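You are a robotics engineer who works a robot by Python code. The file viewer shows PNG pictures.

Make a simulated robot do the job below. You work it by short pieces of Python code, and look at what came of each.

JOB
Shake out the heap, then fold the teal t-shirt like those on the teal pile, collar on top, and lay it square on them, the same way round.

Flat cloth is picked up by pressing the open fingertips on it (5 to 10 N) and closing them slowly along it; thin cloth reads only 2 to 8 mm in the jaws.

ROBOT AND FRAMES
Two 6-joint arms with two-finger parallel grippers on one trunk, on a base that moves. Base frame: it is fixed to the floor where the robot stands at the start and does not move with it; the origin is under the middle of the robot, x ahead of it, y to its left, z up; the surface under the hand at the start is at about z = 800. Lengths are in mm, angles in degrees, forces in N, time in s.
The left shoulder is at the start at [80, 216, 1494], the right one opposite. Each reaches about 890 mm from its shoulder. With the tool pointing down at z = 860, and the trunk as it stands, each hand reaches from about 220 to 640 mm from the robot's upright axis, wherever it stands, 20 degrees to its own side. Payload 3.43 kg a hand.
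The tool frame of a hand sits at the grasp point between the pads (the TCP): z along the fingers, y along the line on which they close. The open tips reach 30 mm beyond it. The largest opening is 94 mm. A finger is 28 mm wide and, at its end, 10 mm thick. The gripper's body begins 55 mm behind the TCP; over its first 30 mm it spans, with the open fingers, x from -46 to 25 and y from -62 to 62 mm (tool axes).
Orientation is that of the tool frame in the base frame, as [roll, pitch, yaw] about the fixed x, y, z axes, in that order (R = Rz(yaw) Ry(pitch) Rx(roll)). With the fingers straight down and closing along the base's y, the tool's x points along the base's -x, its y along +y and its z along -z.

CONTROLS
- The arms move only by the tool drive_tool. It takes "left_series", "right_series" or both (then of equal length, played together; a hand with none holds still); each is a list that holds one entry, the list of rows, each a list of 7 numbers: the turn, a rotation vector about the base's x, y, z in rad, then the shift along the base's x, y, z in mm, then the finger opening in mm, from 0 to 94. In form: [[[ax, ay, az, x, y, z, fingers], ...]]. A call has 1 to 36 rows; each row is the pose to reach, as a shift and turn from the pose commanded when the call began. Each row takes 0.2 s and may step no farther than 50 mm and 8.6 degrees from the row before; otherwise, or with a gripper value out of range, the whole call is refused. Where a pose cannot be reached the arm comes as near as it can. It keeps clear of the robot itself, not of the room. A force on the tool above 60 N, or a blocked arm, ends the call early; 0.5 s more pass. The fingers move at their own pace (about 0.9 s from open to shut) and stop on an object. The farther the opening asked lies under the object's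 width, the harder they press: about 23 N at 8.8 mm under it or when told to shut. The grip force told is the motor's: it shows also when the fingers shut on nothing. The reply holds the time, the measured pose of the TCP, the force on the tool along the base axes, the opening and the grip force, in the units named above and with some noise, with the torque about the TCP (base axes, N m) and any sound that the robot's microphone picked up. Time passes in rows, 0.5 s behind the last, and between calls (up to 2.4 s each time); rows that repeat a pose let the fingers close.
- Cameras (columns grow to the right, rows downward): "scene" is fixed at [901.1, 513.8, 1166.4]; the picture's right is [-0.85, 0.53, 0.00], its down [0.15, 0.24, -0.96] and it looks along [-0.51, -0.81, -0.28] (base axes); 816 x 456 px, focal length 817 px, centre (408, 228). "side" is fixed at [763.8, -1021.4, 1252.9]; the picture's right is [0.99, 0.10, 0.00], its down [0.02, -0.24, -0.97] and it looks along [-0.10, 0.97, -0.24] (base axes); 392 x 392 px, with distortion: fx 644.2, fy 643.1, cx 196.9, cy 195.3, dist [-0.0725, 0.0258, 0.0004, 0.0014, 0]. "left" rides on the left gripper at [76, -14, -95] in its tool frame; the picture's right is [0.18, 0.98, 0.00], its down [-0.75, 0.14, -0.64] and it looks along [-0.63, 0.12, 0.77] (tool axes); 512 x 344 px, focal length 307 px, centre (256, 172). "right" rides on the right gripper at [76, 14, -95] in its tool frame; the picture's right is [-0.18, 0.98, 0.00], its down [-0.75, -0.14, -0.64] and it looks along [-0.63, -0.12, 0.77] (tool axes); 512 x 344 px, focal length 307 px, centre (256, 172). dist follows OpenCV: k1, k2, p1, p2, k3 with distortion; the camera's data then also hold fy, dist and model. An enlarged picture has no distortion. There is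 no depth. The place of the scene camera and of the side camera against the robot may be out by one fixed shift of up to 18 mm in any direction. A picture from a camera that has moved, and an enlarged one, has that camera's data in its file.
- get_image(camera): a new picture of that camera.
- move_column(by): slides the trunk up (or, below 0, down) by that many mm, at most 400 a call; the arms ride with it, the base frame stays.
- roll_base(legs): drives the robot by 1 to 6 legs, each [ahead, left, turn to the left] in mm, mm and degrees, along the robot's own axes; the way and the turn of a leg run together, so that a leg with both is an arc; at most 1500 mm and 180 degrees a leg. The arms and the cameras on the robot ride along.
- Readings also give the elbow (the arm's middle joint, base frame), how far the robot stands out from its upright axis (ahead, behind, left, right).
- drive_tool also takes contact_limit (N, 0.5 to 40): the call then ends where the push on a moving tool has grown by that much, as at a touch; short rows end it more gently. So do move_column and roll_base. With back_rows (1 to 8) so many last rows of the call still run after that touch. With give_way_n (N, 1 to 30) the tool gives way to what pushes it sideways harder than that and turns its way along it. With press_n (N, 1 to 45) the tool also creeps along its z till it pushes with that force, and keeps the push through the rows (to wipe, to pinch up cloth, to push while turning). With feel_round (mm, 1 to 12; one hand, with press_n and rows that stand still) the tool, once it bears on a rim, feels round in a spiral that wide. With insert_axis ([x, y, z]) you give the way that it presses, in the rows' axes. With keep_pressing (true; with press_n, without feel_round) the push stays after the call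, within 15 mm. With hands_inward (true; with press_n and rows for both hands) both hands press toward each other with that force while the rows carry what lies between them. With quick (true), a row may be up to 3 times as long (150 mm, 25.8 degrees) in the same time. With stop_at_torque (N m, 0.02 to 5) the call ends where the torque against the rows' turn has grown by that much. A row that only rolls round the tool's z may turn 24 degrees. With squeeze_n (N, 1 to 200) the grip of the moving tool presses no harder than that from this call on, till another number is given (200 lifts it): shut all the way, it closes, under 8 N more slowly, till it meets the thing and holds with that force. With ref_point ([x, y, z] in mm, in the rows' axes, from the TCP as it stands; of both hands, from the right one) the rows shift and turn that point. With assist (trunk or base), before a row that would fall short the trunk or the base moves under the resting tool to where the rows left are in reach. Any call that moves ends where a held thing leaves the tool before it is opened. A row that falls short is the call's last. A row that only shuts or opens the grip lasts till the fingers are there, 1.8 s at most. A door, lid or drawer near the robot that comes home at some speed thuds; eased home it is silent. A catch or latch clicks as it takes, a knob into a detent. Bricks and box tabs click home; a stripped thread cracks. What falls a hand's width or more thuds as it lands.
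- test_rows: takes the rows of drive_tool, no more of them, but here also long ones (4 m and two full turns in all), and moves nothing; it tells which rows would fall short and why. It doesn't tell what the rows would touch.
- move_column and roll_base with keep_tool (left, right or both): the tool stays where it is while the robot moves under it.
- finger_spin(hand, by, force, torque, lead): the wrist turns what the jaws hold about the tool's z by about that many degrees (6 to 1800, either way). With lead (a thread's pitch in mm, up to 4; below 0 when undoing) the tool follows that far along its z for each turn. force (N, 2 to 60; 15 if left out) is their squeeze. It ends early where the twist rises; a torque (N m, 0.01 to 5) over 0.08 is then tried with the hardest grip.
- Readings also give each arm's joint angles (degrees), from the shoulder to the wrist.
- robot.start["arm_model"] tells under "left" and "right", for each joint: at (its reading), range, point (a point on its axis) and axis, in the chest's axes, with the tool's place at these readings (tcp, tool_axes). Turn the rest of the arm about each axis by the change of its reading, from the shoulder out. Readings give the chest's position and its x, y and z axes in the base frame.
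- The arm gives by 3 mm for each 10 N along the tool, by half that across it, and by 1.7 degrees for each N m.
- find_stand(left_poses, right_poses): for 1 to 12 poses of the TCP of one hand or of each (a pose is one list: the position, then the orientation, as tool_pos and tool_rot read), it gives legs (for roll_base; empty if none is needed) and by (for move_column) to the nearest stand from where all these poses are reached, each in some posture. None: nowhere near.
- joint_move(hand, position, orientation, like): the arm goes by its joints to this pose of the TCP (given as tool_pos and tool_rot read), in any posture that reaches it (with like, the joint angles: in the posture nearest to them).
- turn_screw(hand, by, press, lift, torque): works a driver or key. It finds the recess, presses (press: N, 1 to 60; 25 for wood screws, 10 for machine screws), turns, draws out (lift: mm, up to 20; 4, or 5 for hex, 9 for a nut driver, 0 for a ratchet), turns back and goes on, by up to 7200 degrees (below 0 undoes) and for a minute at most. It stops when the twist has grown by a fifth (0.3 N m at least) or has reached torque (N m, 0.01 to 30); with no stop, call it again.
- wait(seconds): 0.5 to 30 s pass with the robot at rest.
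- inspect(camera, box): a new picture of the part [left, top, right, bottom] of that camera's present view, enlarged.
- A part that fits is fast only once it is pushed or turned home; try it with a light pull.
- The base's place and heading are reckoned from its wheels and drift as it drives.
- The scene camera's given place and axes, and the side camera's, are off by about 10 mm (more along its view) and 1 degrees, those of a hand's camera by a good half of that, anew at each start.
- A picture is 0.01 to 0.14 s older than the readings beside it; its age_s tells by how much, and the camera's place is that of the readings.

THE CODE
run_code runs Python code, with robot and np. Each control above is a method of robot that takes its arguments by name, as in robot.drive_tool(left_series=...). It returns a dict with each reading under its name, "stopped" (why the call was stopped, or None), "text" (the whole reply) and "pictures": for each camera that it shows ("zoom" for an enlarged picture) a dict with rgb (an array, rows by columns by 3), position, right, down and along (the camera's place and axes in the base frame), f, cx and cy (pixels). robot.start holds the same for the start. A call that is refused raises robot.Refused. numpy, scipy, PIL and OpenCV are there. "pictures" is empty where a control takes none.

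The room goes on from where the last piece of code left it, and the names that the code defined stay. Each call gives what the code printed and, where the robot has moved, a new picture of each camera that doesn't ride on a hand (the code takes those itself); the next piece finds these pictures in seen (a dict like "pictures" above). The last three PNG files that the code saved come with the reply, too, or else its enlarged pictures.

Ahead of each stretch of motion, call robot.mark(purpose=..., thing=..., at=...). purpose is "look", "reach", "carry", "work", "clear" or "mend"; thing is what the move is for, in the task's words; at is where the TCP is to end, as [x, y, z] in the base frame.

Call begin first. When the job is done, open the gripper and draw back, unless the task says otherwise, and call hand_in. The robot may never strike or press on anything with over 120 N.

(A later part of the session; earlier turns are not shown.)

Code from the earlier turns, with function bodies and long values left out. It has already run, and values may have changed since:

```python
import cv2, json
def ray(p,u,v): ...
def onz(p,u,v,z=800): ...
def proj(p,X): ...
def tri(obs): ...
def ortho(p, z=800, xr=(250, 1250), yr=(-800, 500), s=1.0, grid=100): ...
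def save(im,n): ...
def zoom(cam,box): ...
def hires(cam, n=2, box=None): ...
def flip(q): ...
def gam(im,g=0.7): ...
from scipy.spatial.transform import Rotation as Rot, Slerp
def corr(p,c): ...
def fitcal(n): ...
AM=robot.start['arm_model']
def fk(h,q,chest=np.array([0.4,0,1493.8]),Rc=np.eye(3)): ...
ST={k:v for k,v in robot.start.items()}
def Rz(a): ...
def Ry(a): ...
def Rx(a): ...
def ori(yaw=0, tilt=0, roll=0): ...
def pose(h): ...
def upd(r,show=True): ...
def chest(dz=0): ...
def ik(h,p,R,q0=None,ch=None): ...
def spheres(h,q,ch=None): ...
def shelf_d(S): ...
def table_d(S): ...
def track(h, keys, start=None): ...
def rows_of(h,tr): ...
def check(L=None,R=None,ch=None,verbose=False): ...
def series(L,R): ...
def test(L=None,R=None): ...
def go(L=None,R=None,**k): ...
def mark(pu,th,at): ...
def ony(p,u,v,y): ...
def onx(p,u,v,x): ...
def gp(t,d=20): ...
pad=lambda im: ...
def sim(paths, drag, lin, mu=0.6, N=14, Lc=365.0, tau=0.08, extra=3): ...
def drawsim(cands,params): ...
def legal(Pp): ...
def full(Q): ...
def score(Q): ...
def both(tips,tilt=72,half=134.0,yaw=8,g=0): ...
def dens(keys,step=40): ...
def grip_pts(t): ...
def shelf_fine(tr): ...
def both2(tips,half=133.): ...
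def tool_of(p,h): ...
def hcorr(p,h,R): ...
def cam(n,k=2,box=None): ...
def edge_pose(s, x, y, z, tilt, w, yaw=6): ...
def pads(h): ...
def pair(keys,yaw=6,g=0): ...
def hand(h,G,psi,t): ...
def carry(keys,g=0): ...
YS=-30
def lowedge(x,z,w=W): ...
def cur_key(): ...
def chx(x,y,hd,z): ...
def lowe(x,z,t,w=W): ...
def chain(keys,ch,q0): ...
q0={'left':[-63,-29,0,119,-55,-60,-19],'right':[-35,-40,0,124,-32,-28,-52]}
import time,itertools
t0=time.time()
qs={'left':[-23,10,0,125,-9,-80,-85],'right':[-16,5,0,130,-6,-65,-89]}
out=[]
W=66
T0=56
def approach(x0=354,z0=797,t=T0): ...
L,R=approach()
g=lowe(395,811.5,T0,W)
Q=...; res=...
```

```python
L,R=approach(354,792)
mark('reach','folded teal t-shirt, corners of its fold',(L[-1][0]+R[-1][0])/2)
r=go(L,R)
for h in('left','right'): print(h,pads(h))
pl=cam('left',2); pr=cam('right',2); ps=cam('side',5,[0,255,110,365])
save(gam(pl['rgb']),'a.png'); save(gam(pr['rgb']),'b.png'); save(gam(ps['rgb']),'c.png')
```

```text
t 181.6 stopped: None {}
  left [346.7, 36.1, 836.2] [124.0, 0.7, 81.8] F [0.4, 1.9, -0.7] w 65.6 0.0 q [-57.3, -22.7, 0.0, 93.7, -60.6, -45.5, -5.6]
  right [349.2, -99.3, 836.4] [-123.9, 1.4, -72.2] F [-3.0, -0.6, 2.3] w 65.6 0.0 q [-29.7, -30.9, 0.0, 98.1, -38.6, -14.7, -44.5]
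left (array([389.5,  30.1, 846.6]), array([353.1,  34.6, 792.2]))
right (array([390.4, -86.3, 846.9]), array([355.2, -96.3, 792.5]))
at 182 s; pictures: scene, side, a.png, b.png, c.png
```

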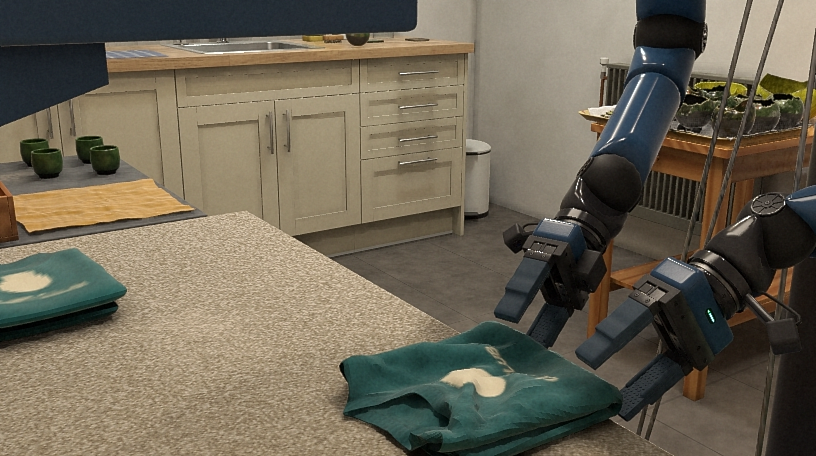

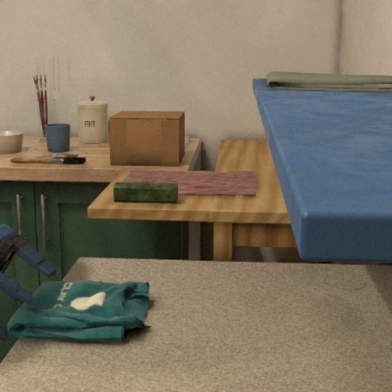

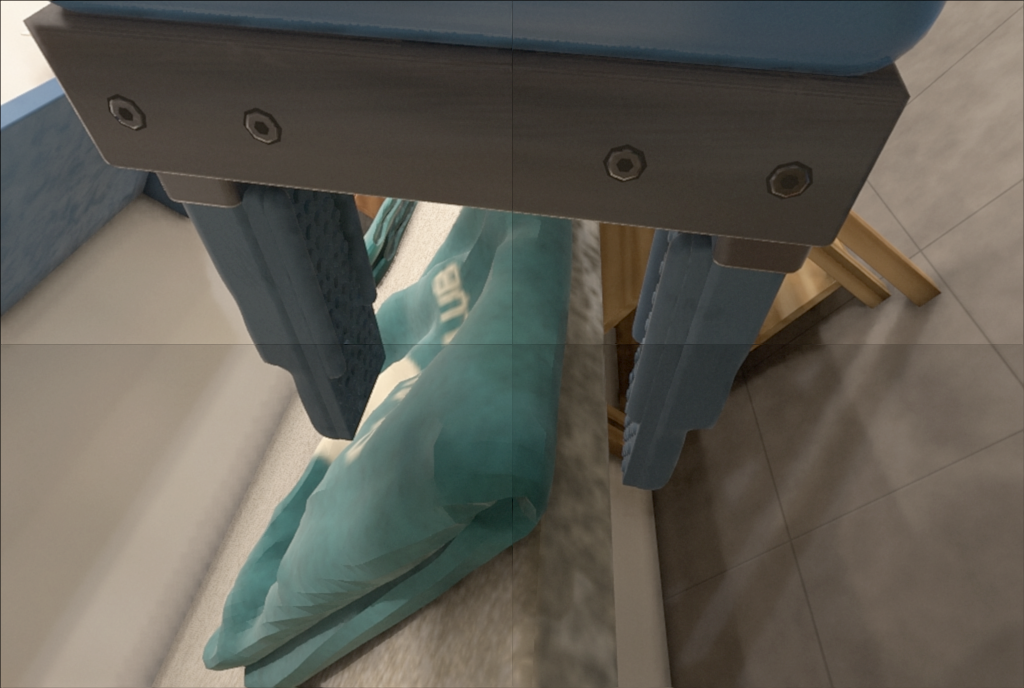

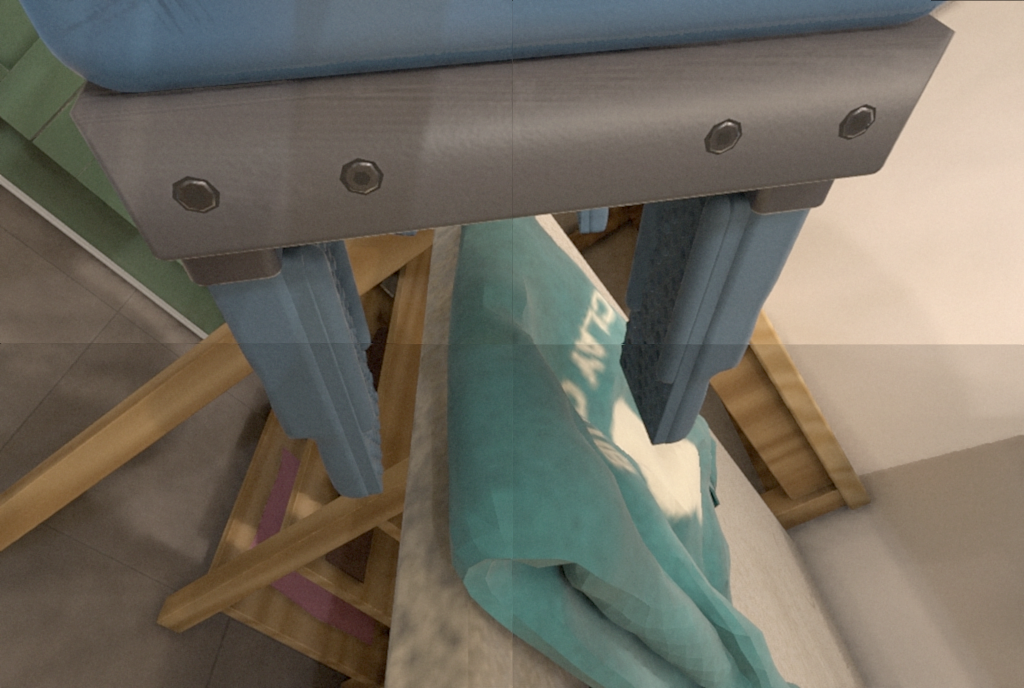

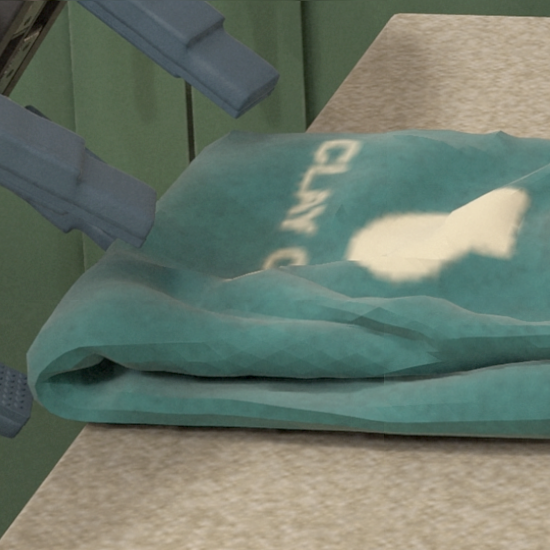

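```python
print('side edge',onz(ps,85,426,800).round(1),onz(ps,0,541,800).round(1),onz(ps,306,130,800).round(1),onz(ps,388,18,800).round(1))
print('side nose',ony(ps,28,375,-115).round(1),ony(ps,60,415,-118).round(1),ony(ps,85,424,-118).round(1),ony(ps,100,262,-100).round(1), 'lower tip',ony(ps,31,397,-109).round(1))
def ov(p,lines,cols):
    im=gam(p['rgb']).copy()
    for P,c in zip(lines,cols):
        uv=proj(p,np.array(P,float))
        for a,b in zip(uv,uv[1:]): cv2.line(im,tuple(int(round(v)) for v in a),tuple(int(round(v)) for v in b),c,1)
    return im
def finger(h):
    p,R=pose(h); w=ST[h+'_gripper_width']; out=[]
    for s in(1,-1):
        out.append([p+R@np.array(v) for v in [(-14,s*w/2,30),(14,s*w/2,30),(14,s*(w/2+10),30),(-14,s*(w/2+10),30),(-14,s*w/2,30)]])
    return out
ys=np.linspace(-200,130,20)
ls=[[(x+(-30-y)*0.041,y,800) for y in ys] for x in (374,379,384)]
cs=[(255,0,0),(255,255,0),(0,0,255),(0,255,0),(0,255,0)]
save(cv2.resize(ov(pl,ls+finger('left'),cs)[200:,300:760],None,fx=2,fy=2),'a.png');save(cv2.resize(ov(pr,ls+finger('right'),cs)[200:,280:740],None,fx=2,fy=2),'b.png');save(ov(ps,ls+finger('right'),cs),'c.png')
```

```text
side edge [ 382.6 -127.3  800. ] [ 385.6 -202.2  800. ] [373.  132.4 800. ] [367.3 267.9 800. ]
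side nose [ 359.9 -115.   810.6] [ 370.8 -118.   798.7] [ 378.8 -118.   796. ] [ 380.  -100.   843.5] lower tip [ 357.7 -109.   800. ]
at 182 s; pictures: a.png, b.png, c.png
```

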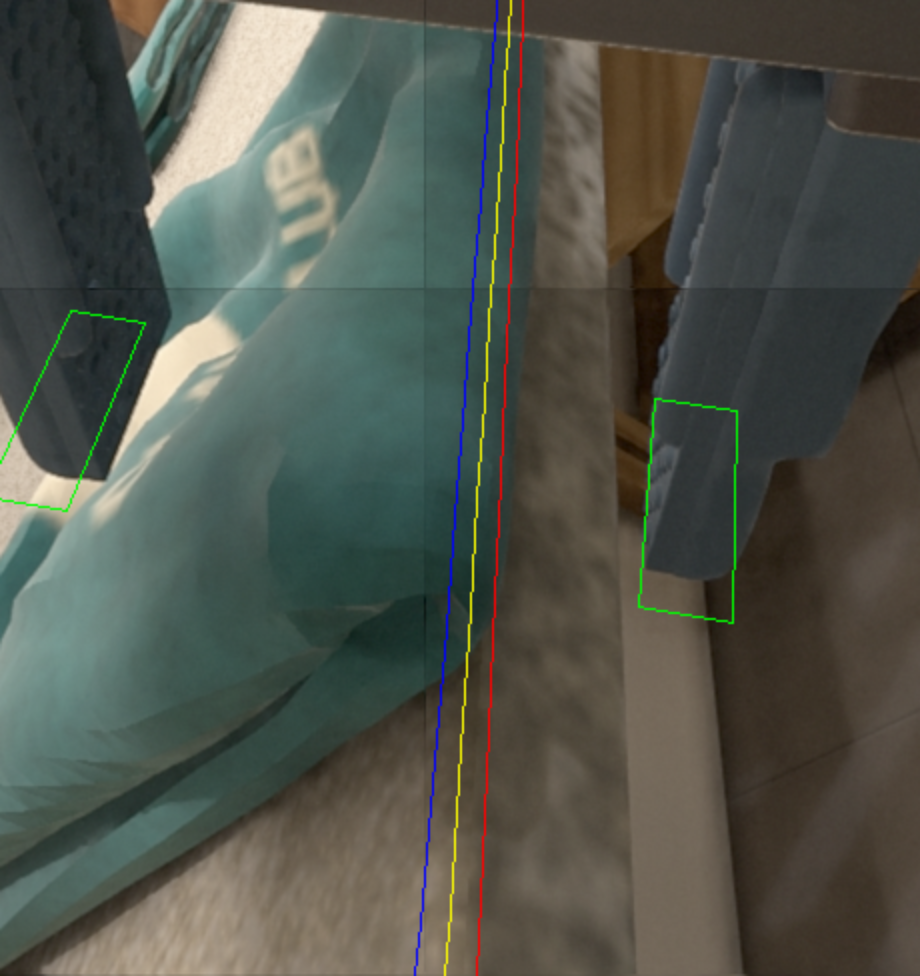

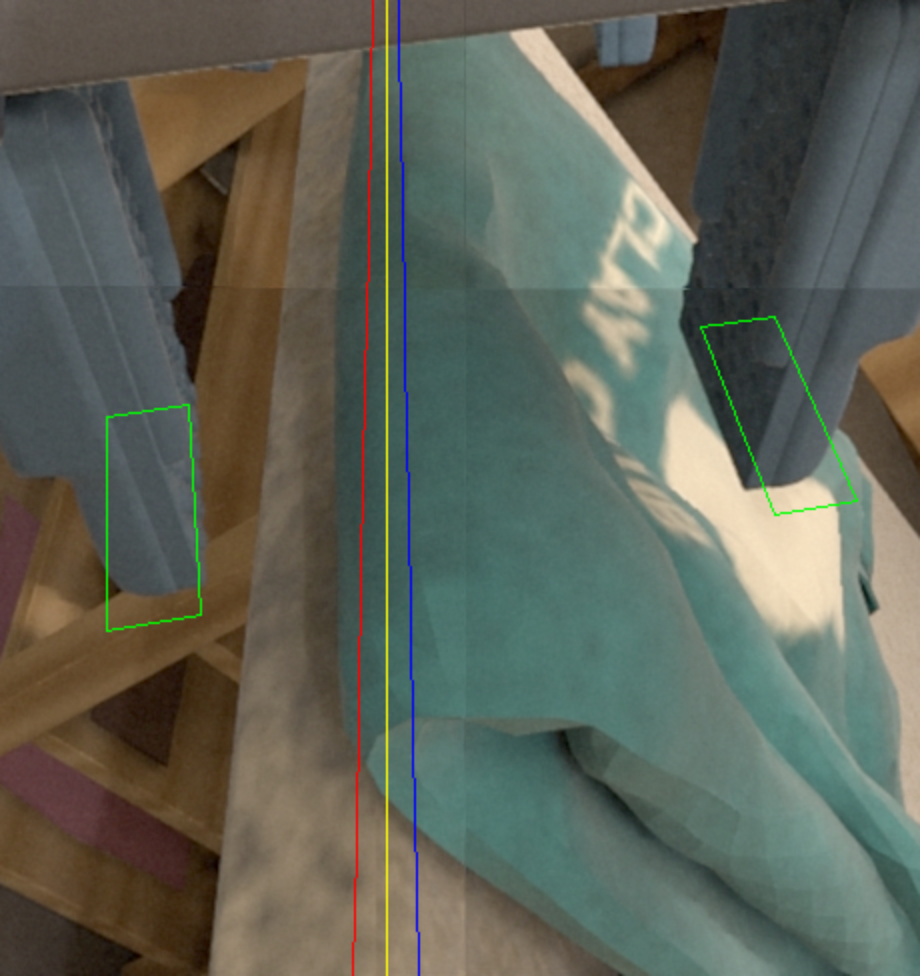

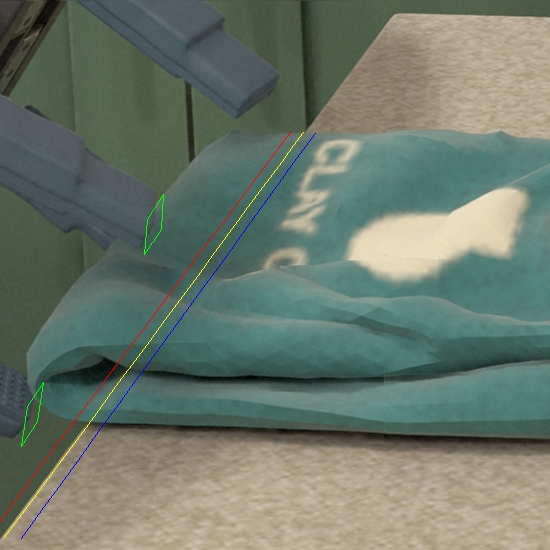

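```python
def scoop(h,dx):
    ks=[(1,364,792),(2,371,799),(3,379,811),(4,386,811.5),(5,390,812)]
    return [hand(h,lowe(x+dx,z,T0,W),0,T0)+(W,) for _,x,z in ks]
L=scoop('left',1);R=scoop('right',2.5)
mark('reach','folded teal t-shirt, corners of its fold',(L[-1][0]+R[-1][0])/2)
r=go(L,R,contact_limit=15)
for h in('left','right'): print(h,pads(h))
pl=cam('left',2); pr=cam('right',2); ps=cam('side',4,[0,255,170,365])
save(gam(pl['rgb']),'a.png'); save(gam(pr['rgb']),'b.png'); save(gam(ps['rgb']),'c.png')
```

```text
t 184.0 stopped: None {}
  left [385.7, 35.8, 856.4] [123.9, 0.2, 81.8] F [-1.3, 1.4, -1.1] w 65.6 0.0 q [-48.5, -20.4, 0.0, 96.0, -54.4, -41.1, -18.2]
  right [386.5, -100.1, 855.6] [-123.6, 1.0, -72.2] F [-3.1, 0.1, 1.5] w 65.6 0.0 q [-23.0, -27.6, 0.0, 100.2, -13.2, -16.7, -73.6]
left (array([428.5,  29.7, 866.9]), array([392.2,  34.7, 812.4]))
right (array([427.6, -87.1, 866.3]), array([392.8, -97.3, 811.7]))
at 184 s; pictures: scene, side, a.png, b.png, c.png
```

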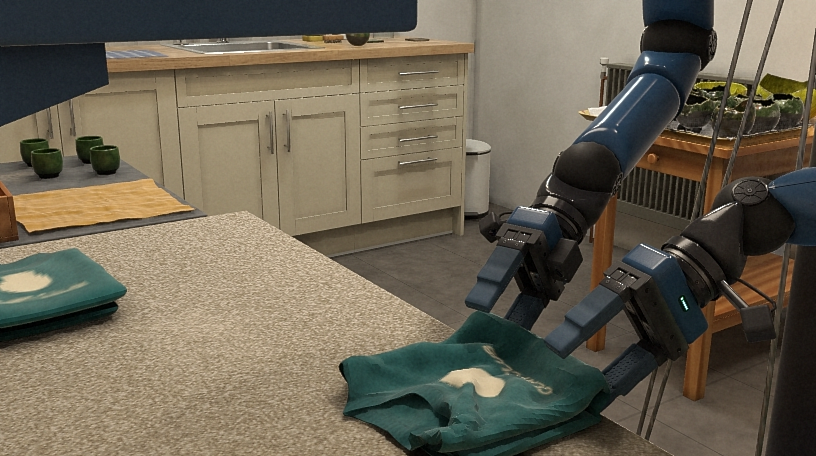

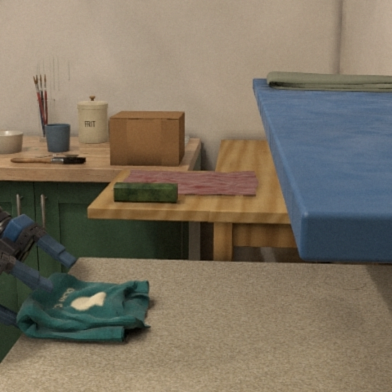

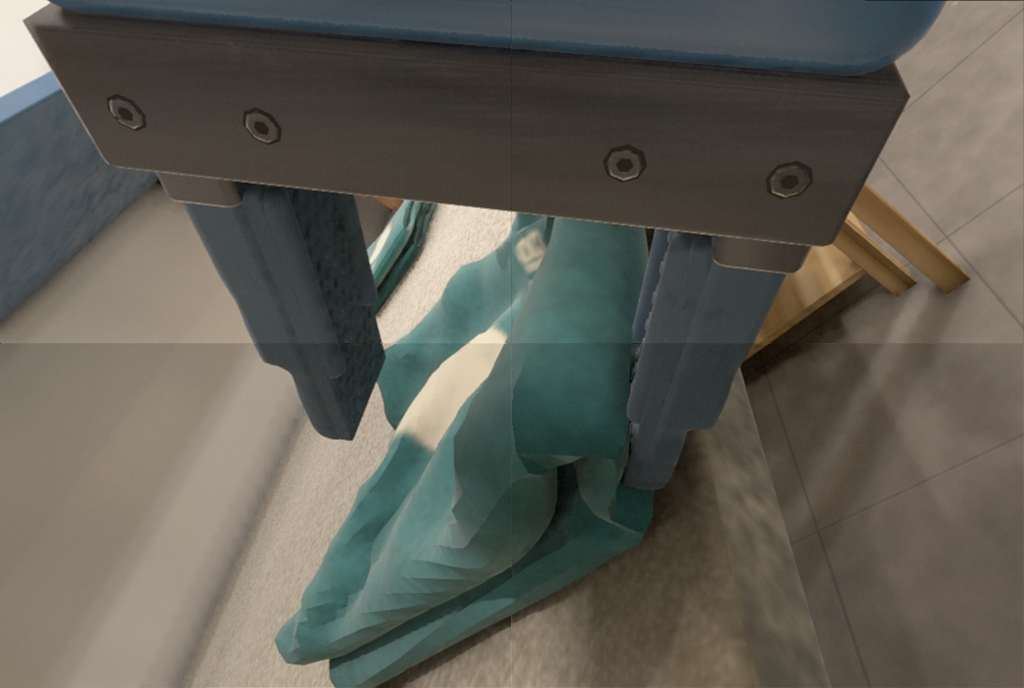

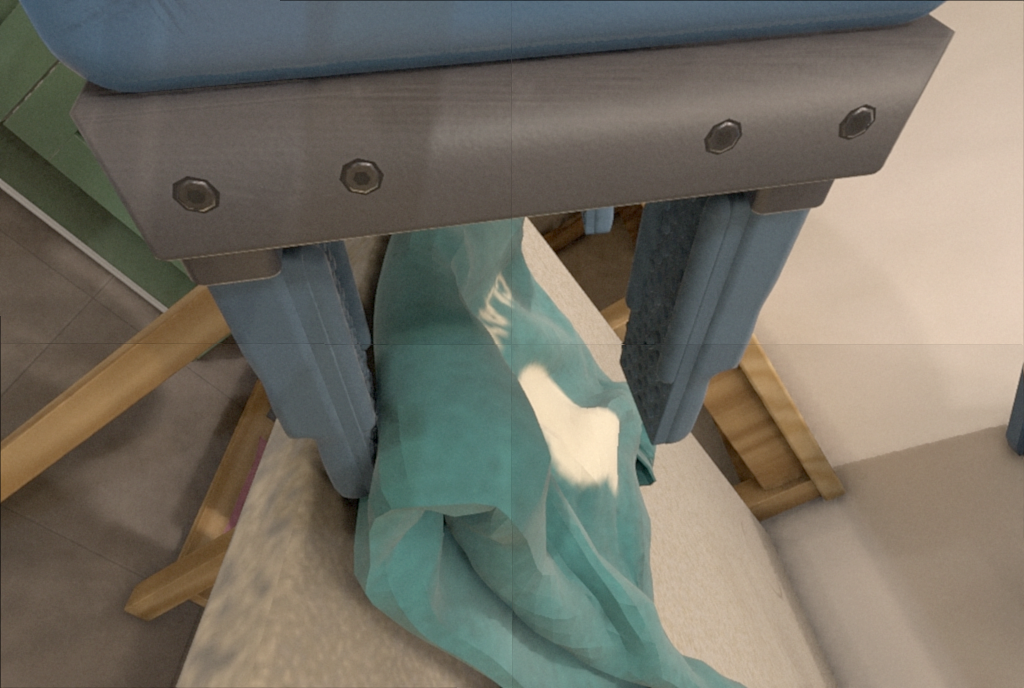

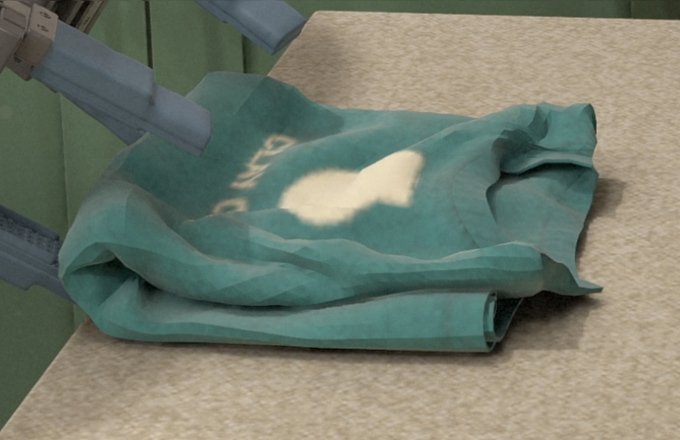

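```python
Lp,Rp=L[-1],R[-1]
mark('reach','folded teal t-shirt, corners of its fold',(Lp[0]+Rp[0])/2)
gs=[50,34,18,4,0,0]
r=go([(Lp[0],Lp[1],g) for g in gs],[(Rp[0],Rp[1],g) for g in gs])
pl=cam('left',2); pr=cam('right',2); ps=cam('side',4,[0,255,170,365])
save(gam(pl['rgb']),'a.png'); save(gam(pr['rgb']),'b.png'); save(gam(ps['rgb']),'c.png')
```

```text
t 191.8 stopped: None {}
  left [384.2, 35.3, 856.2] [124.1, 0.7, 82.3] F [-0.8, 1.7, -1.0] w 8.0 11.3 q [-48.9, -20.4, 0.0, 96.1, -54.2, -41.7, -17.4]
  right [388.2, -100.1, 856.4] [-124.0, 1.4, -71.7] F [-2.8, -0.7, 0.3] w 8.2 14.1 q [-21.9, -27.4, 0.0, 100.4, -7.6, -17.1, -79.6]
at 192 s; pictures: scene, side, a.png, b.png, c.png
```

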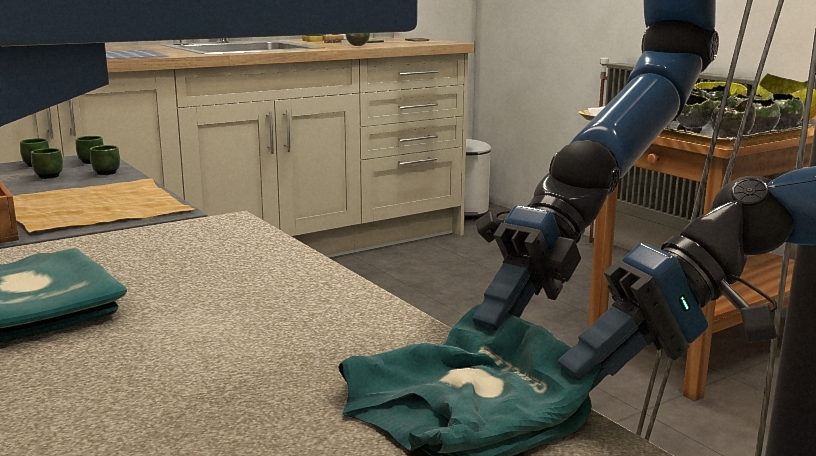

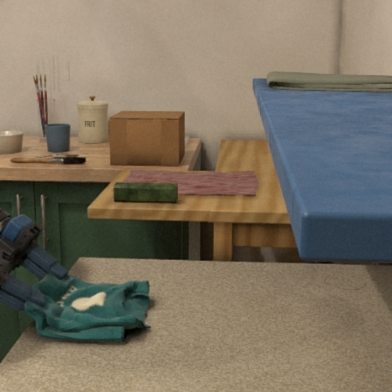

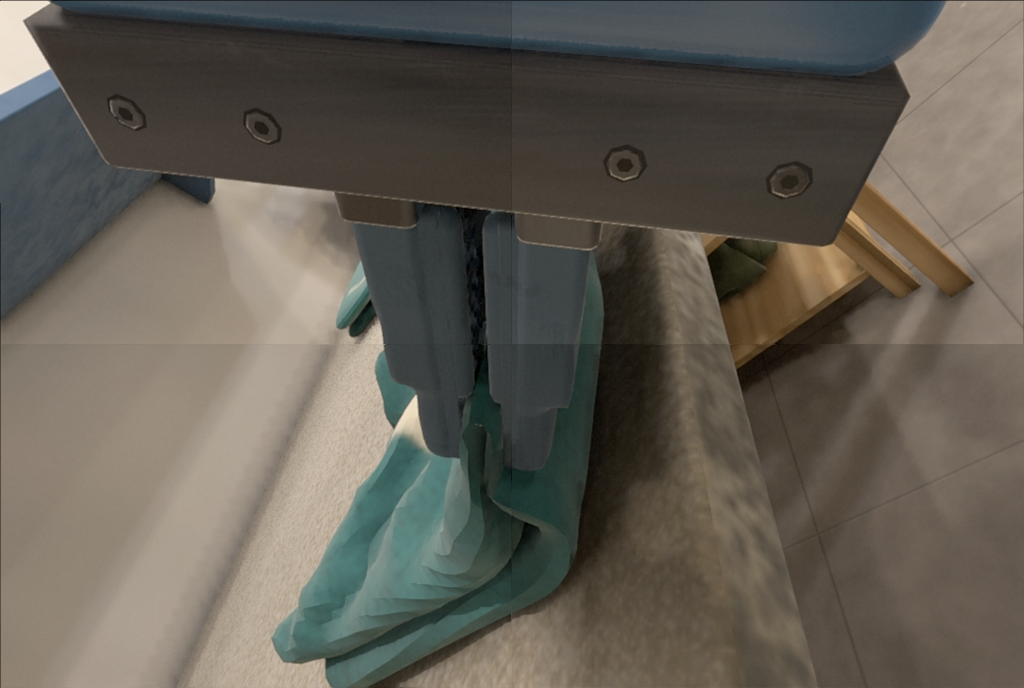

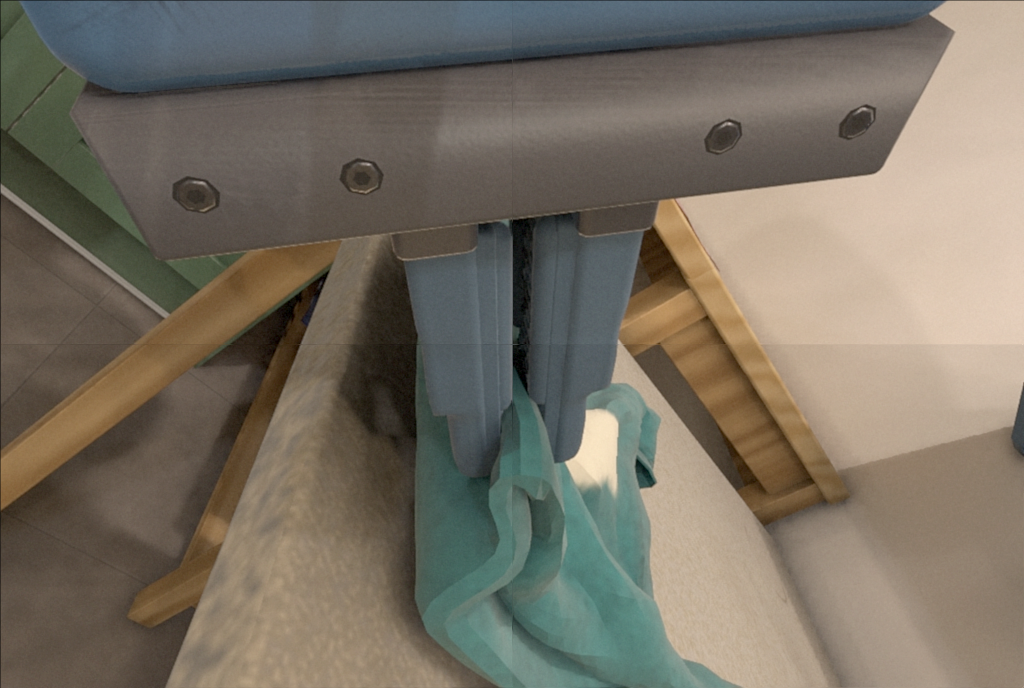

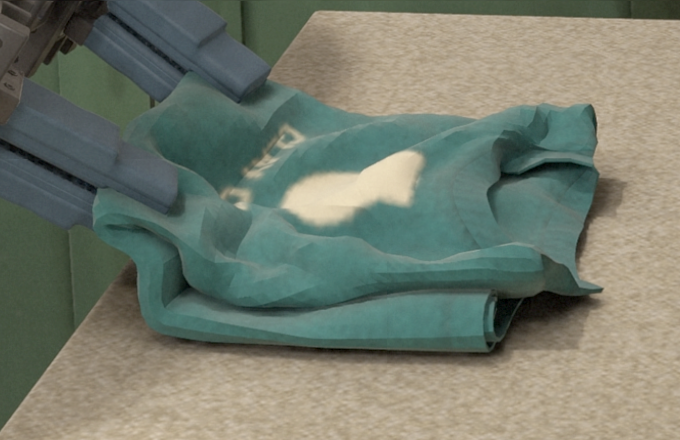

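```python
g0=(gp(pose('left'),30)+gp(pose('right'),30))/2; print(g0)
L,R=carry([(0,g0[0],YS,g0[2],0,56),(3,428,YS,885,0,56),(7,485,YS,965,0,59),(11,540,YS,1020,0,64),(13,552,YS,1032,0,66)])
check(L,R)
t=robot.test_rows(**series(L,R))['text']; print(t)
if 'every row' in t:
    mark('carry','folded teal t-shirt',(L[-1][0]+R[-1][0])/2)
    r=go(L,R)
    ps=cam('side',3,[0,130,220,360]); pc=cam('scene',2,[200,60,700,456]); pr=cam('right',2)
    save(gam(ps['rgb']),'a.png'); save(gam(pc['rgb']),'b.png'); save(gam(pr['rgb']),'c.png')
```

```text
[410.23743548 -30.06680001 839.50565301]
ik err 0.0 shelf 238 table 100 arms 62 steps [(26, np.float64(1.4)), (26, np.float64(1.4))] end q {'left': [-31.0, -8.0, 0.0, 114.0, -30.0, -46.0, -59.0], 'right': [-13.0, -12.0, 0.0, 118.0, 6.0, -41.0, -98.0]}
every row is in reach
t 194.8 stopped: None {}
  left [525.5, 35.2, 1043.8] [113.9, -0.8, 81.9] F [-0.4, 1.5, -1.7] w 8.0 11.1 q [-30.9, -7.9, 0.0, 114.1, -30.0, -46.0, -59.2]
  right [526.1, -99.7, 1044.5] [-114.1, -2.0, -72.1] F [-2.3, -0.7, 1.7] w 8.2 13.5 q [-12.9, -12.4, 0.0, 118.5, 5.7, -40.3, -98.2]
at 196 s; pictures: scene, side, a.png, b.png, c.png
```

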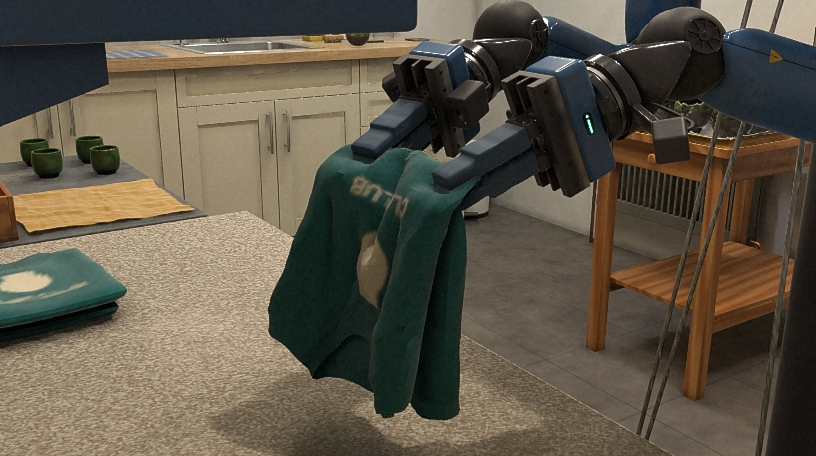

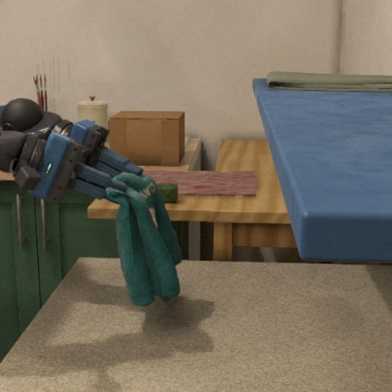

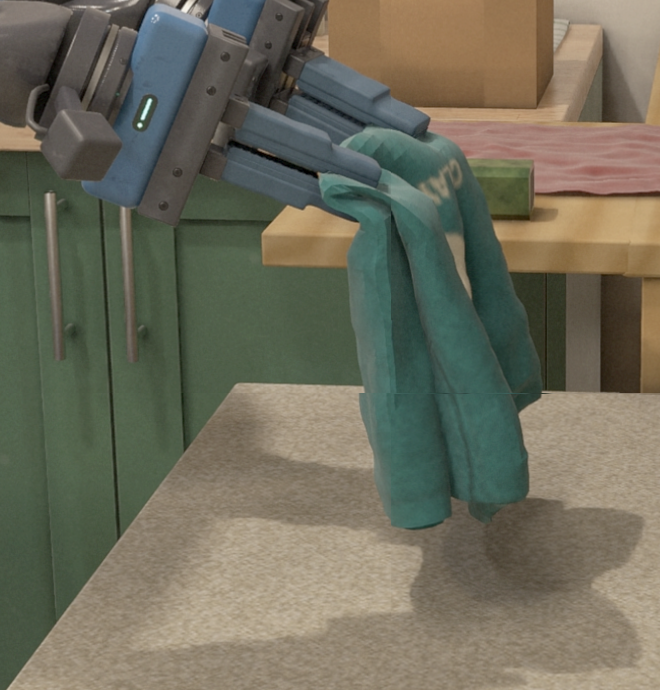

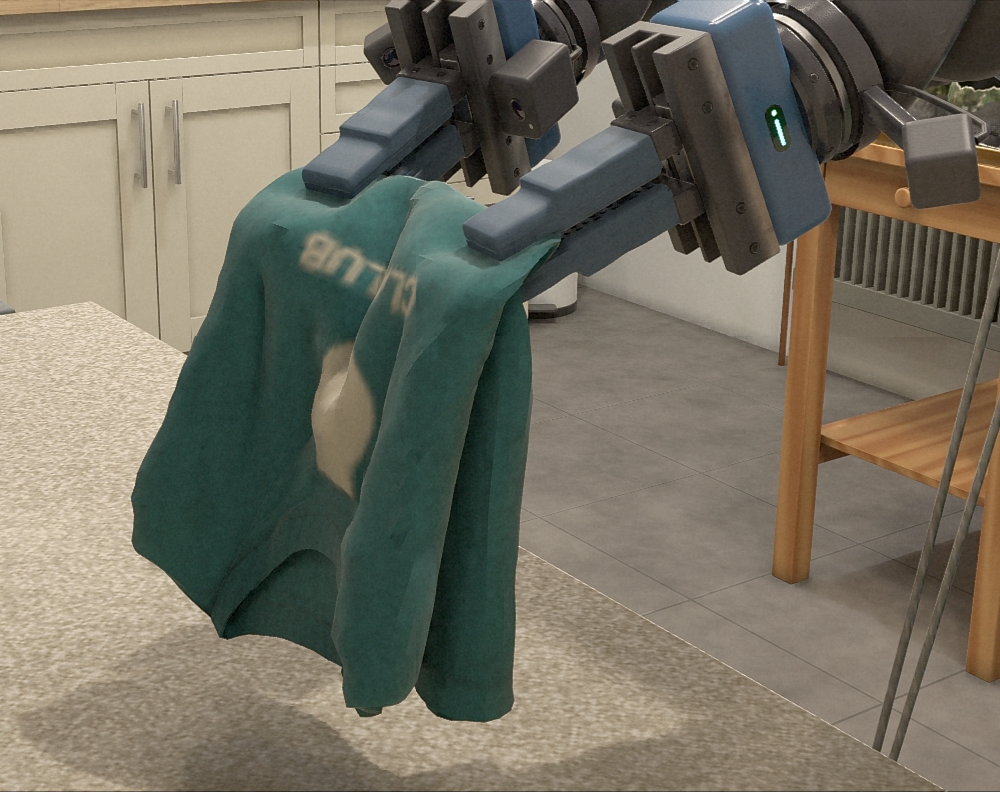

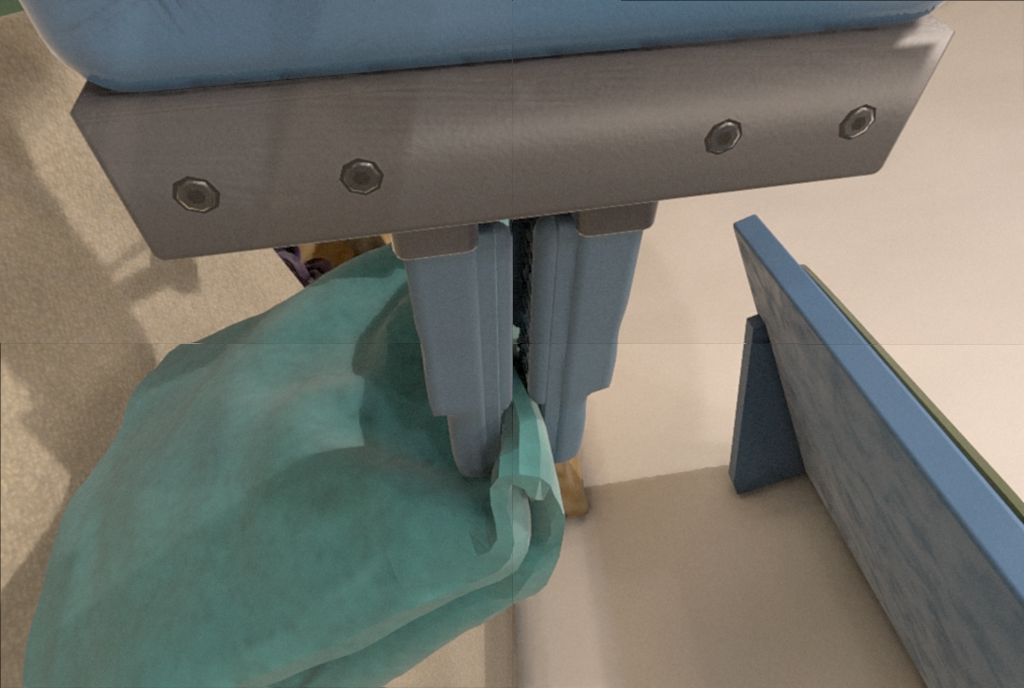

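```python
ps=cam('side',4,[90,160,188,320]); pc=cam('scene',3,[240,130,512,434])
save(gam(ps['rgb']),'a.png'); save(gam(pc['rgb']),'b.png')
z=robot.inspect(camera='side',box=[70,160,230,320])['pictures']['zoom']; save(cv2.resize(gam(z['rgb']),None,fx=2,fy=2),'c.png')
```

```text
at 197 s; pictures: a.png, b.png, c.png
```

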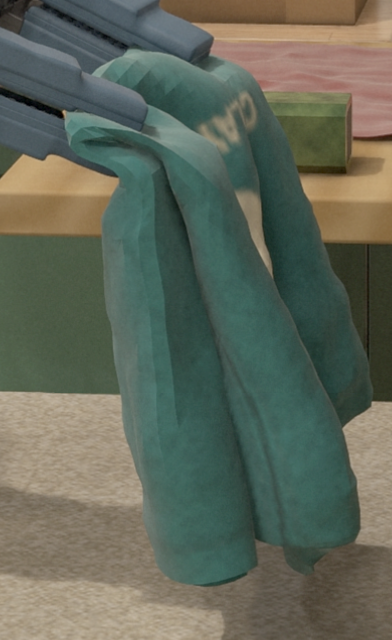

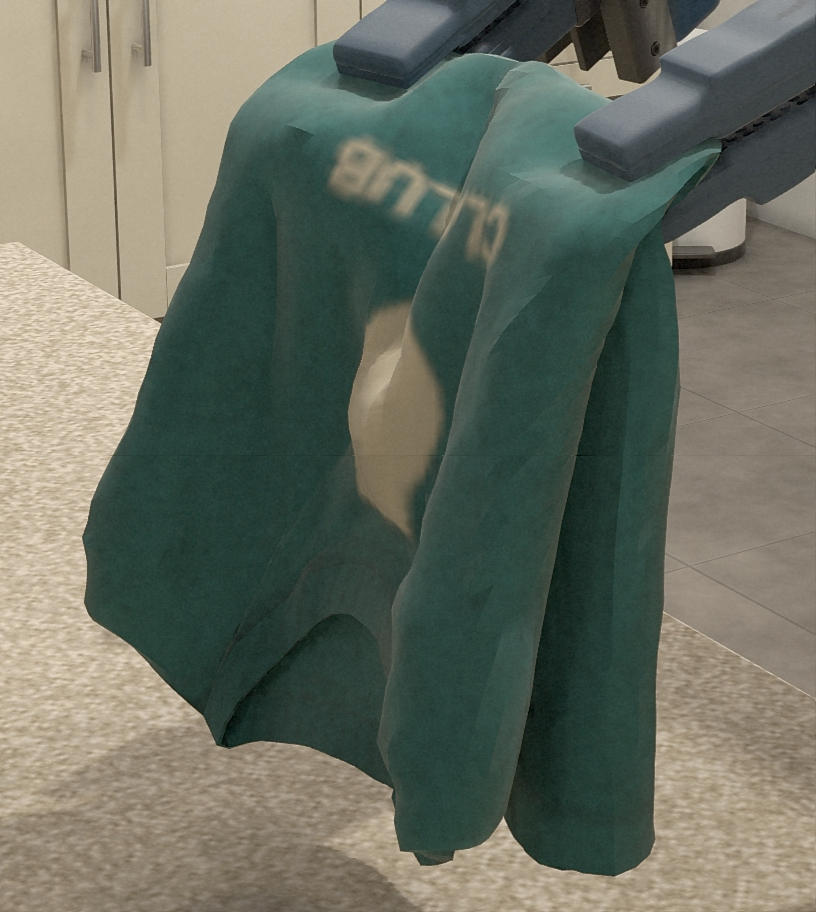

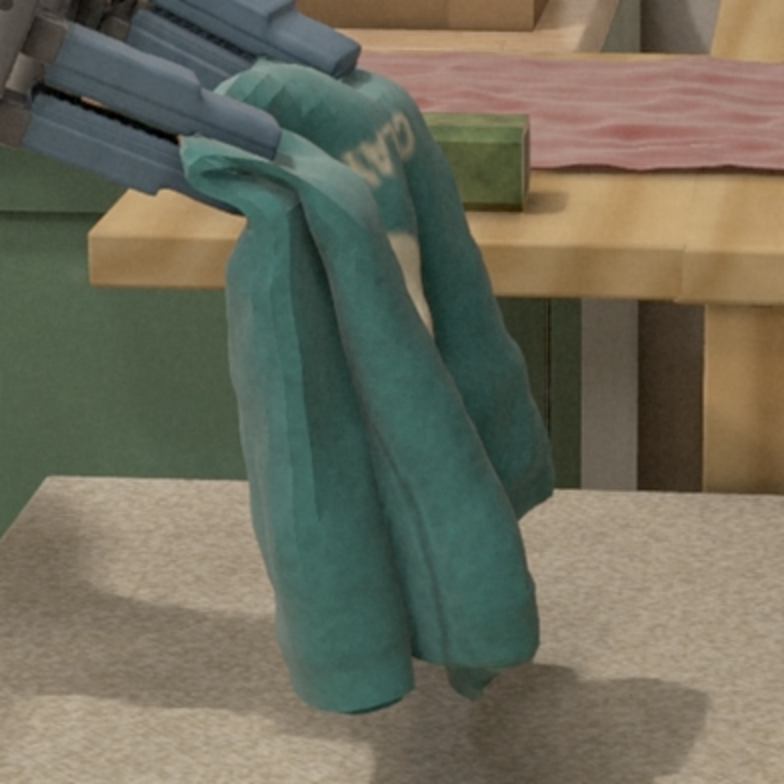

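```python
print('neck pt right',tri([(ps,310,574),(pc,222,745)]))
print('shoulder corner right',tri([(ps,358,540),(pc,88,612)]))
print('shoulder corner left',tri([(ps,372,402),(pc,400,850)]))
for u,v in[(160,575),(205,587),(256,568)]: print('hem right',[ony(ps,u,v,y).round() for y in(-125,-105)])
for u,v in[(530,858),(615,876),(652,865)]: print('hem left',[ony(pc,u,v,y).round() for y in(60,45)])
print('neck pt left',ony(pc,432,865,35).round(),ony(pc,432,865,20).round())
print('fold right corner',ony(ps,66,112,-115).round(),'left',ony(pc,720,142,55).round())
g0=(gp(pose('left'),30)+gp(pose('right'),30))/2; print(g0)
pl=cam('left',2); save(gam(pl['rgb']),'a.png')
```

```text
neck pt right (array([614.17151142, -72.4583403 , 848.13841797]), [0.3, 0.3])
shoulder corner right (array([ 638.42079254, -112.7245542 ,  880.14566033]), [0.2, 0.2])
shoulder corner left (array([624.39012151,  52.6381628 , 877.86985518]), [0.6, 0.6])
hem right [array([ 564., -125.,  868.]), array([ 560., -105.,  859.])]
hem right [array([ 581., -125.,  864.]), array([ 577., -105.,  855.])]
hem right [array([ 601., -125.,  872.]), array([ 598., -105.,  864.])]
hem left [array([592.,  60., 869.]), array([582.,  45., 859.])]
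hem left [array([566.,  60., 856.]), array([555.,  45., 846.])]
hem left [array([554.,  60., 856.]), array([543.,  45., 845.])]
neck pt left [606.  35. 859.] [597.  20. 849.]
fold right corner [ 531. -115. 1046.] left [ 536.   55. 1046.]
[ 552.48436946  -30.09321568 1031.95224282]
at 197 s; pictures: a.png
```

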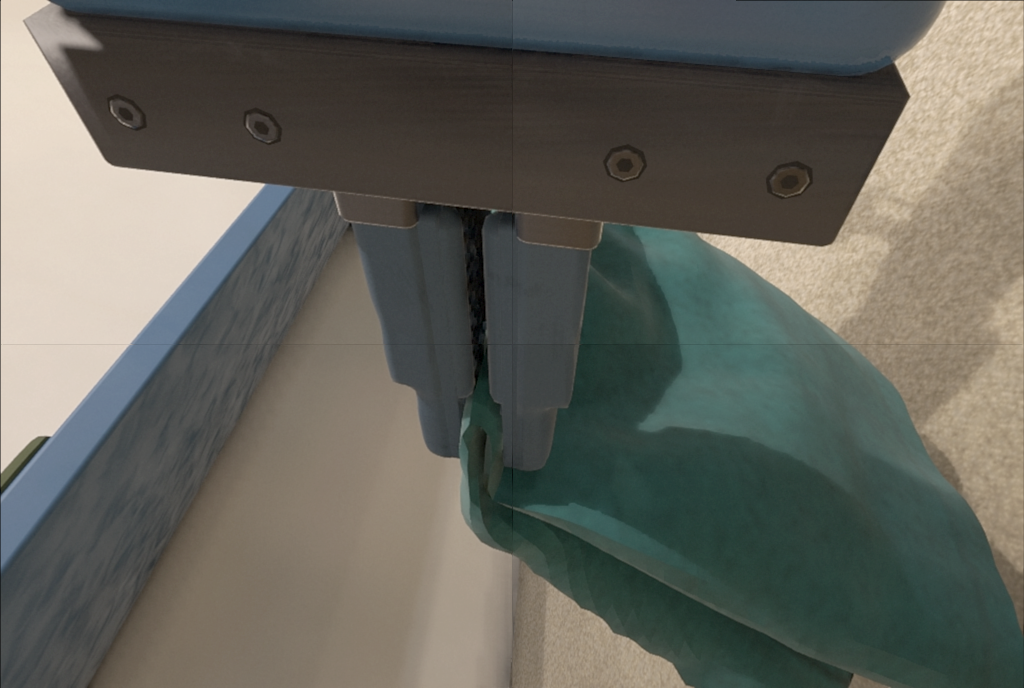

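```python
def arc(a,l,th,s=1.):
    t=np.radians(th)*s; A=np.sin(t)/t; B=(1-np.cos(t))/t
    return np.array([s*(A*a-B*l),s*(B*a+A*l),th*s])
def legclear(a,l,th,twist=True):
    m=1e9
    for s in np.linspace(.01,1,60):
        x,y,h=arc(a,l,th,s) if twist else (a*s,l*s,th*s)
        for P in([400,250,0],[442,-760,0]):
            d=Rz(h).T@(np.array(P)-[x,y,0.]); dx=max(d[0]-245,-330-d[0],0); dy=max(abs(d[1])-300,0)
            m=min(m,np.hypot(dx,dy)-28)
    return round(m)
u=Rz(-82.5)@np.array([1.,0,0]); 
for a,l,th in[(175,0,-47),(185,-15,-47),(185,-25,-47),(180,-10,-52),(190,-30,-44)]:
    x,y,h=arc(a,l,th); print((a,l,th),np.round([x,y,h]),'leg clear',legclear(a,l,th),legclear(a,l,th,False))
    for cz in(1215,1240):
        G=np.array([x,y,0])+Rz(h)@np.array([552,YS,1032.])
        res,Q,q=chain([(0,*G,h,66),(3,660,-560,1030,-68,76),(6,808,-575,1026,-82.5,78),(8,801,-520,990,-82.5,73),(10,794,-468,935,-82.5,66),(12,790,-432,868,-82.5,58),(13,783,-380,865,-82.5,58)],chx(x,y,h,cz),qs)
        rg=np.array(AM['left']['range']); rg=np.r_[rg,rg]; idx=[0,1,3,4,5,6,7,8,10,11,12,13]
        mj=np.minimum((Q-rg[:,0]),(rg[:,1]-Q))[:,idx].min(0)
        print('   ',cz,res[:,0].max().round(1),res[:,1:].min(0).round(),mj.min().round(),idx[mj.argmin()])
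```

```text
(175, 0, -47) [156. -68. -47.] leg clear 15 7
    1215 0.0 [17. 12. 23.] 13.0 10
    1240 0.0 [17. 30. 17.] 15.0 6
(185, -15, -47) [159. -85. -47.] leg clear 18 10
    1215 0.0 [17. 10. 20.] 12.0 10
    1240 0.0 [17. 28. 14.] 14.0 10
(185, -25, -47) [155. -94. -47.] leg clear 20 13
    1215 0.0 [17.  9. 17.] 12.0 10
    1240 0.0 [17. 28. 11.] 14.0 10
(180, -10, -52) [152. -85. -52.] leg clear 20 5
    1215 0.0 [16.  7. 16.] 14.0 3
    1240 0.0 [16. 26.  9.] 15.0 3
(190, -30, -44) [161. -97. -44.] leg clear 19 12
    1215 0.0 [17. 10. 19.] 11.0 10
    1240 0.0 [17. 29. 13.] 12.0 10
at 197 s; pictures: none, as the robot has not moved
```

```python
def path(legs,twist=True):
    P=np.zeros(3); out=[]
    for a,l,th in legs:
        for s in np.linspace(.02,1,40):
            d=arc(a,l,th,s) if twist else np.array([a*s,l*s,th*s]); w=Rz(P[2])@np.array([d[0],d[1],0]); out.append(P+[w[0],w[1],d[2]])
        P=out[-1]
    return np.array(out)
def lc(legs,twist=True):
    m=1e9
    for x,y,h in path(legs,twist):
        d=Rz(h).T@(np.array([400,250,0])-[x,y,0.]); m=min(m,np.hypot(max(d[0]-245,-330-d[0],0),max(abs(d[1])-300,0))-28)
    return round(m)
for legs in([[40,-30,-27],[125,45,-20]],[[55,-35,-30],[105,55,-17]],[[30,-20,-25],[138,32,-22]],[[60,-40,-28],[100,52,-19]]):
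    print(legs,path(legs)[-1].round(),lc(legs),path(legs,False)[-1].round(),lc(legs,False))
x,y,h=158,-72,-47
G=np.array([x,y,0])+Rz(h)@np.array([552,YS,1032.]);print(G)
res,Q,q=chain([(0,*G,h,66),(3,660,-560,1030,-68,76),(6,808,-575,1026,-82.5,78),(8,801,-520,990,-82.5,73),(10,794,-468,935,-82.5,66),(12,790,-432,868,-82.5,58),(13,783,-380,865,-82.5,58)],chx(x,y,h,1240),qs)
print(np.c_[res,Q[:,[0,1,3,4,5,6,7,8,10,11,12,13]]].round().astype(int))
print(robot.find_stand(left_poses=[[*map(float,hand('left',(808,-575,1026),-82.5,78)[0]),*map(float,Rot.from_matrix(hand('left',(808,-575,1026),-82.5,78)[1]).as_euler('xyz',degrees=True))]],right_poses=[[*map(float,hand('right',(808,-575,1026),-82.5,78)[0]),*map(float,Rot.from_matrix(hand('right',(808,-575,1026),-82.5,78)[1]).as_euler('xyz',degrees=True))]])['text'])
```

```text
[[40, -30, -27], [125, 45, -20]] [158. -77. -47.] 51 [172. -47. -47.] 41
[[55, -35, -30], [105, 55, -17]] [160. -70. -47.] 47 [173. -40. -47.] 35
[[30, -20, -25], [138, 32, -22]] [154. -81. -47.] 50 [169. -49. -47.] 45
[[60, -40, -28], [100, 52, -19]] [159. -72. -47.] 47 [173. -41. -47.] 37
[ 512.52248371 -496.1671941  1032.        ]
[[   0  142   30   62  -19   11  129   -4  -70  -89  -20    9  133  -11
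   -72  -86]
 [   0   99   40   62   -9   16  118   14  -61 -102  -25   14  122  -25
   -66  -76]
 [   0   62   56   62   -2   22  107   30  -58 -116  -30   20  110  -38
   -64  -66]
 [   0   17   86   62    5   31   91   46  -58 -132  -34   30   93  -50
   -63  -53]
 [   0   19  130   62   10   42   70   60  -60 -148  -37   41   72  -61
   -64  -39]
 [   0   22  162   51   12   48   57   66  -60 -157  -38   48   59  -66
   -64  -31]
 [   0   29  149   49   13   45   62   64  -63 -155  -40   46   60  -65
   -66  -31]
 [   0   39  129   45   15   41   68   61  -67 -152  -43   45   61  -64
   -70  -30]
 [   0   51  115   42   17   38   71   59  -71 -151  -45   43   62  -62
   -72  -28]
 [   0   67  103   37   19   35   73   57  -74 -151  -47   42   61  -59
   -74  -25]
 [   0   89   75   32   19   34   72   54  -75 -153  -47   42   58  -56
   -73  -21]
 [   0  105   53   27   20   32   72   52  -77 -154  -49   41   55  -54
   -73  -18]
 [   0  108   50   16   25   27   79   53  -82 -154  -54   41   56  -55
   -78  -15]]
legs: [[225.0, -225.0, 0.0], [0.0, 0.0, -30.0]]
by: -300.0
at 197 s; pictures: scene, side
```

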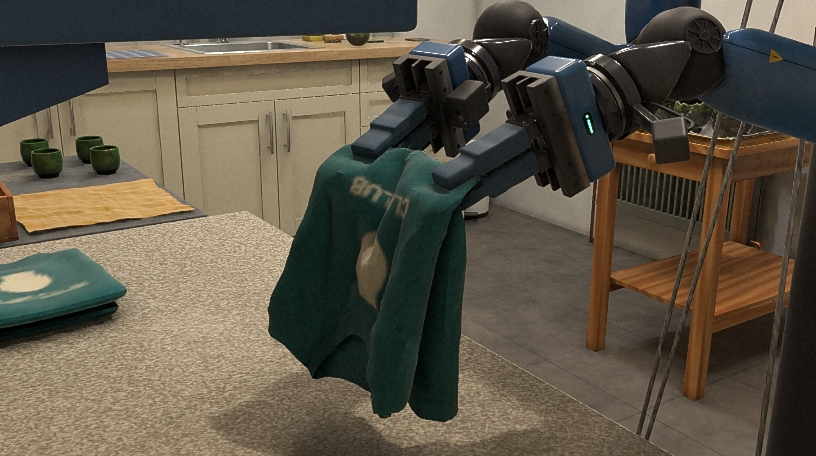

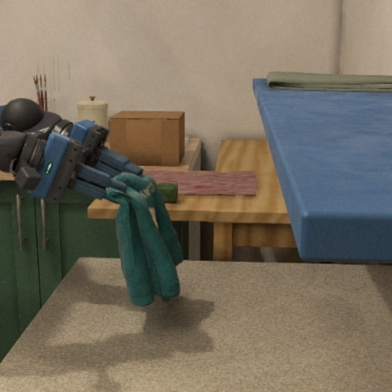

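```python
mark('carry','folded teal t-shirt',(pose('left')[0]+pose('right')[0])/2)
r=upd(robot.move_column(by=-190,keep_tool='both'))
print(r['text'])
```

```text
t 200.1 stopped: None {}
  left [525.5, 35.4, 1044.6] [113.9, -0.8, 81.9] F [-0.2, 1.3, -2.1] w 8.0 11.3 q [-30.8, 7.2, 0.0, 136.0, -21.3, -79.6, -77.0]
  right [526.1, -100.1, 1045.0] [-114.1, -2.0, -72.1] F [-1.5, -1.4, 1.2] w 8.2 13.4 q [-12.9, 3.6, 0.0, 141.0, 3.8, -78.8, -94.6]
clock: 200.1
left_tool_pos: [525.5, 35.4, 1044.6]
left_tool_rot: [113.9, -0.8, 81.9]
left_contact_force: [-0.2, 1.3, -2.1]
left_torque: [-0.05, -0.17, -0.21]
left_gripper_width: 8.0
left_grasp_force: 11.3
left_joint angles: [-30.8, 7.2, 0.0, 136.0, -21.3, -79.6, -77.0]
left_elbow: [151.0, 174.0, 896.0]
right_tool_pos: [526.1, -100.1, 1045.0]
right_tool_rot: [-114.1, -2.0, -72.1]
right_contact_force: [-1.5, -1.4, 1.2]
right_torque: [0.22, 0.29, 0.17]
right_gripper_width: 8.2
right_grasp_force: 13.4
right_joint angles: [-12.9, 3.6, 0.0, 141.0, 3.8, -78.8, -94.6]
right_elbow: [138.0, -202.0, 891.0]
trunk travel left (down, up): [-579.0, 261.0]
robot x, y, heading: [0.4, -0.9, -0.1]
stands out: [560.0, 330.0, 310.0, 300.0]
chest position: [0.3, -0.0, 1250.7]
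chest axes: [[1.0, 0.0, -0.0002], [0.0, 1.0, 0.0], [0.0002, 0.0, 1.0]]
at 200 s; pictures: scene, side
```

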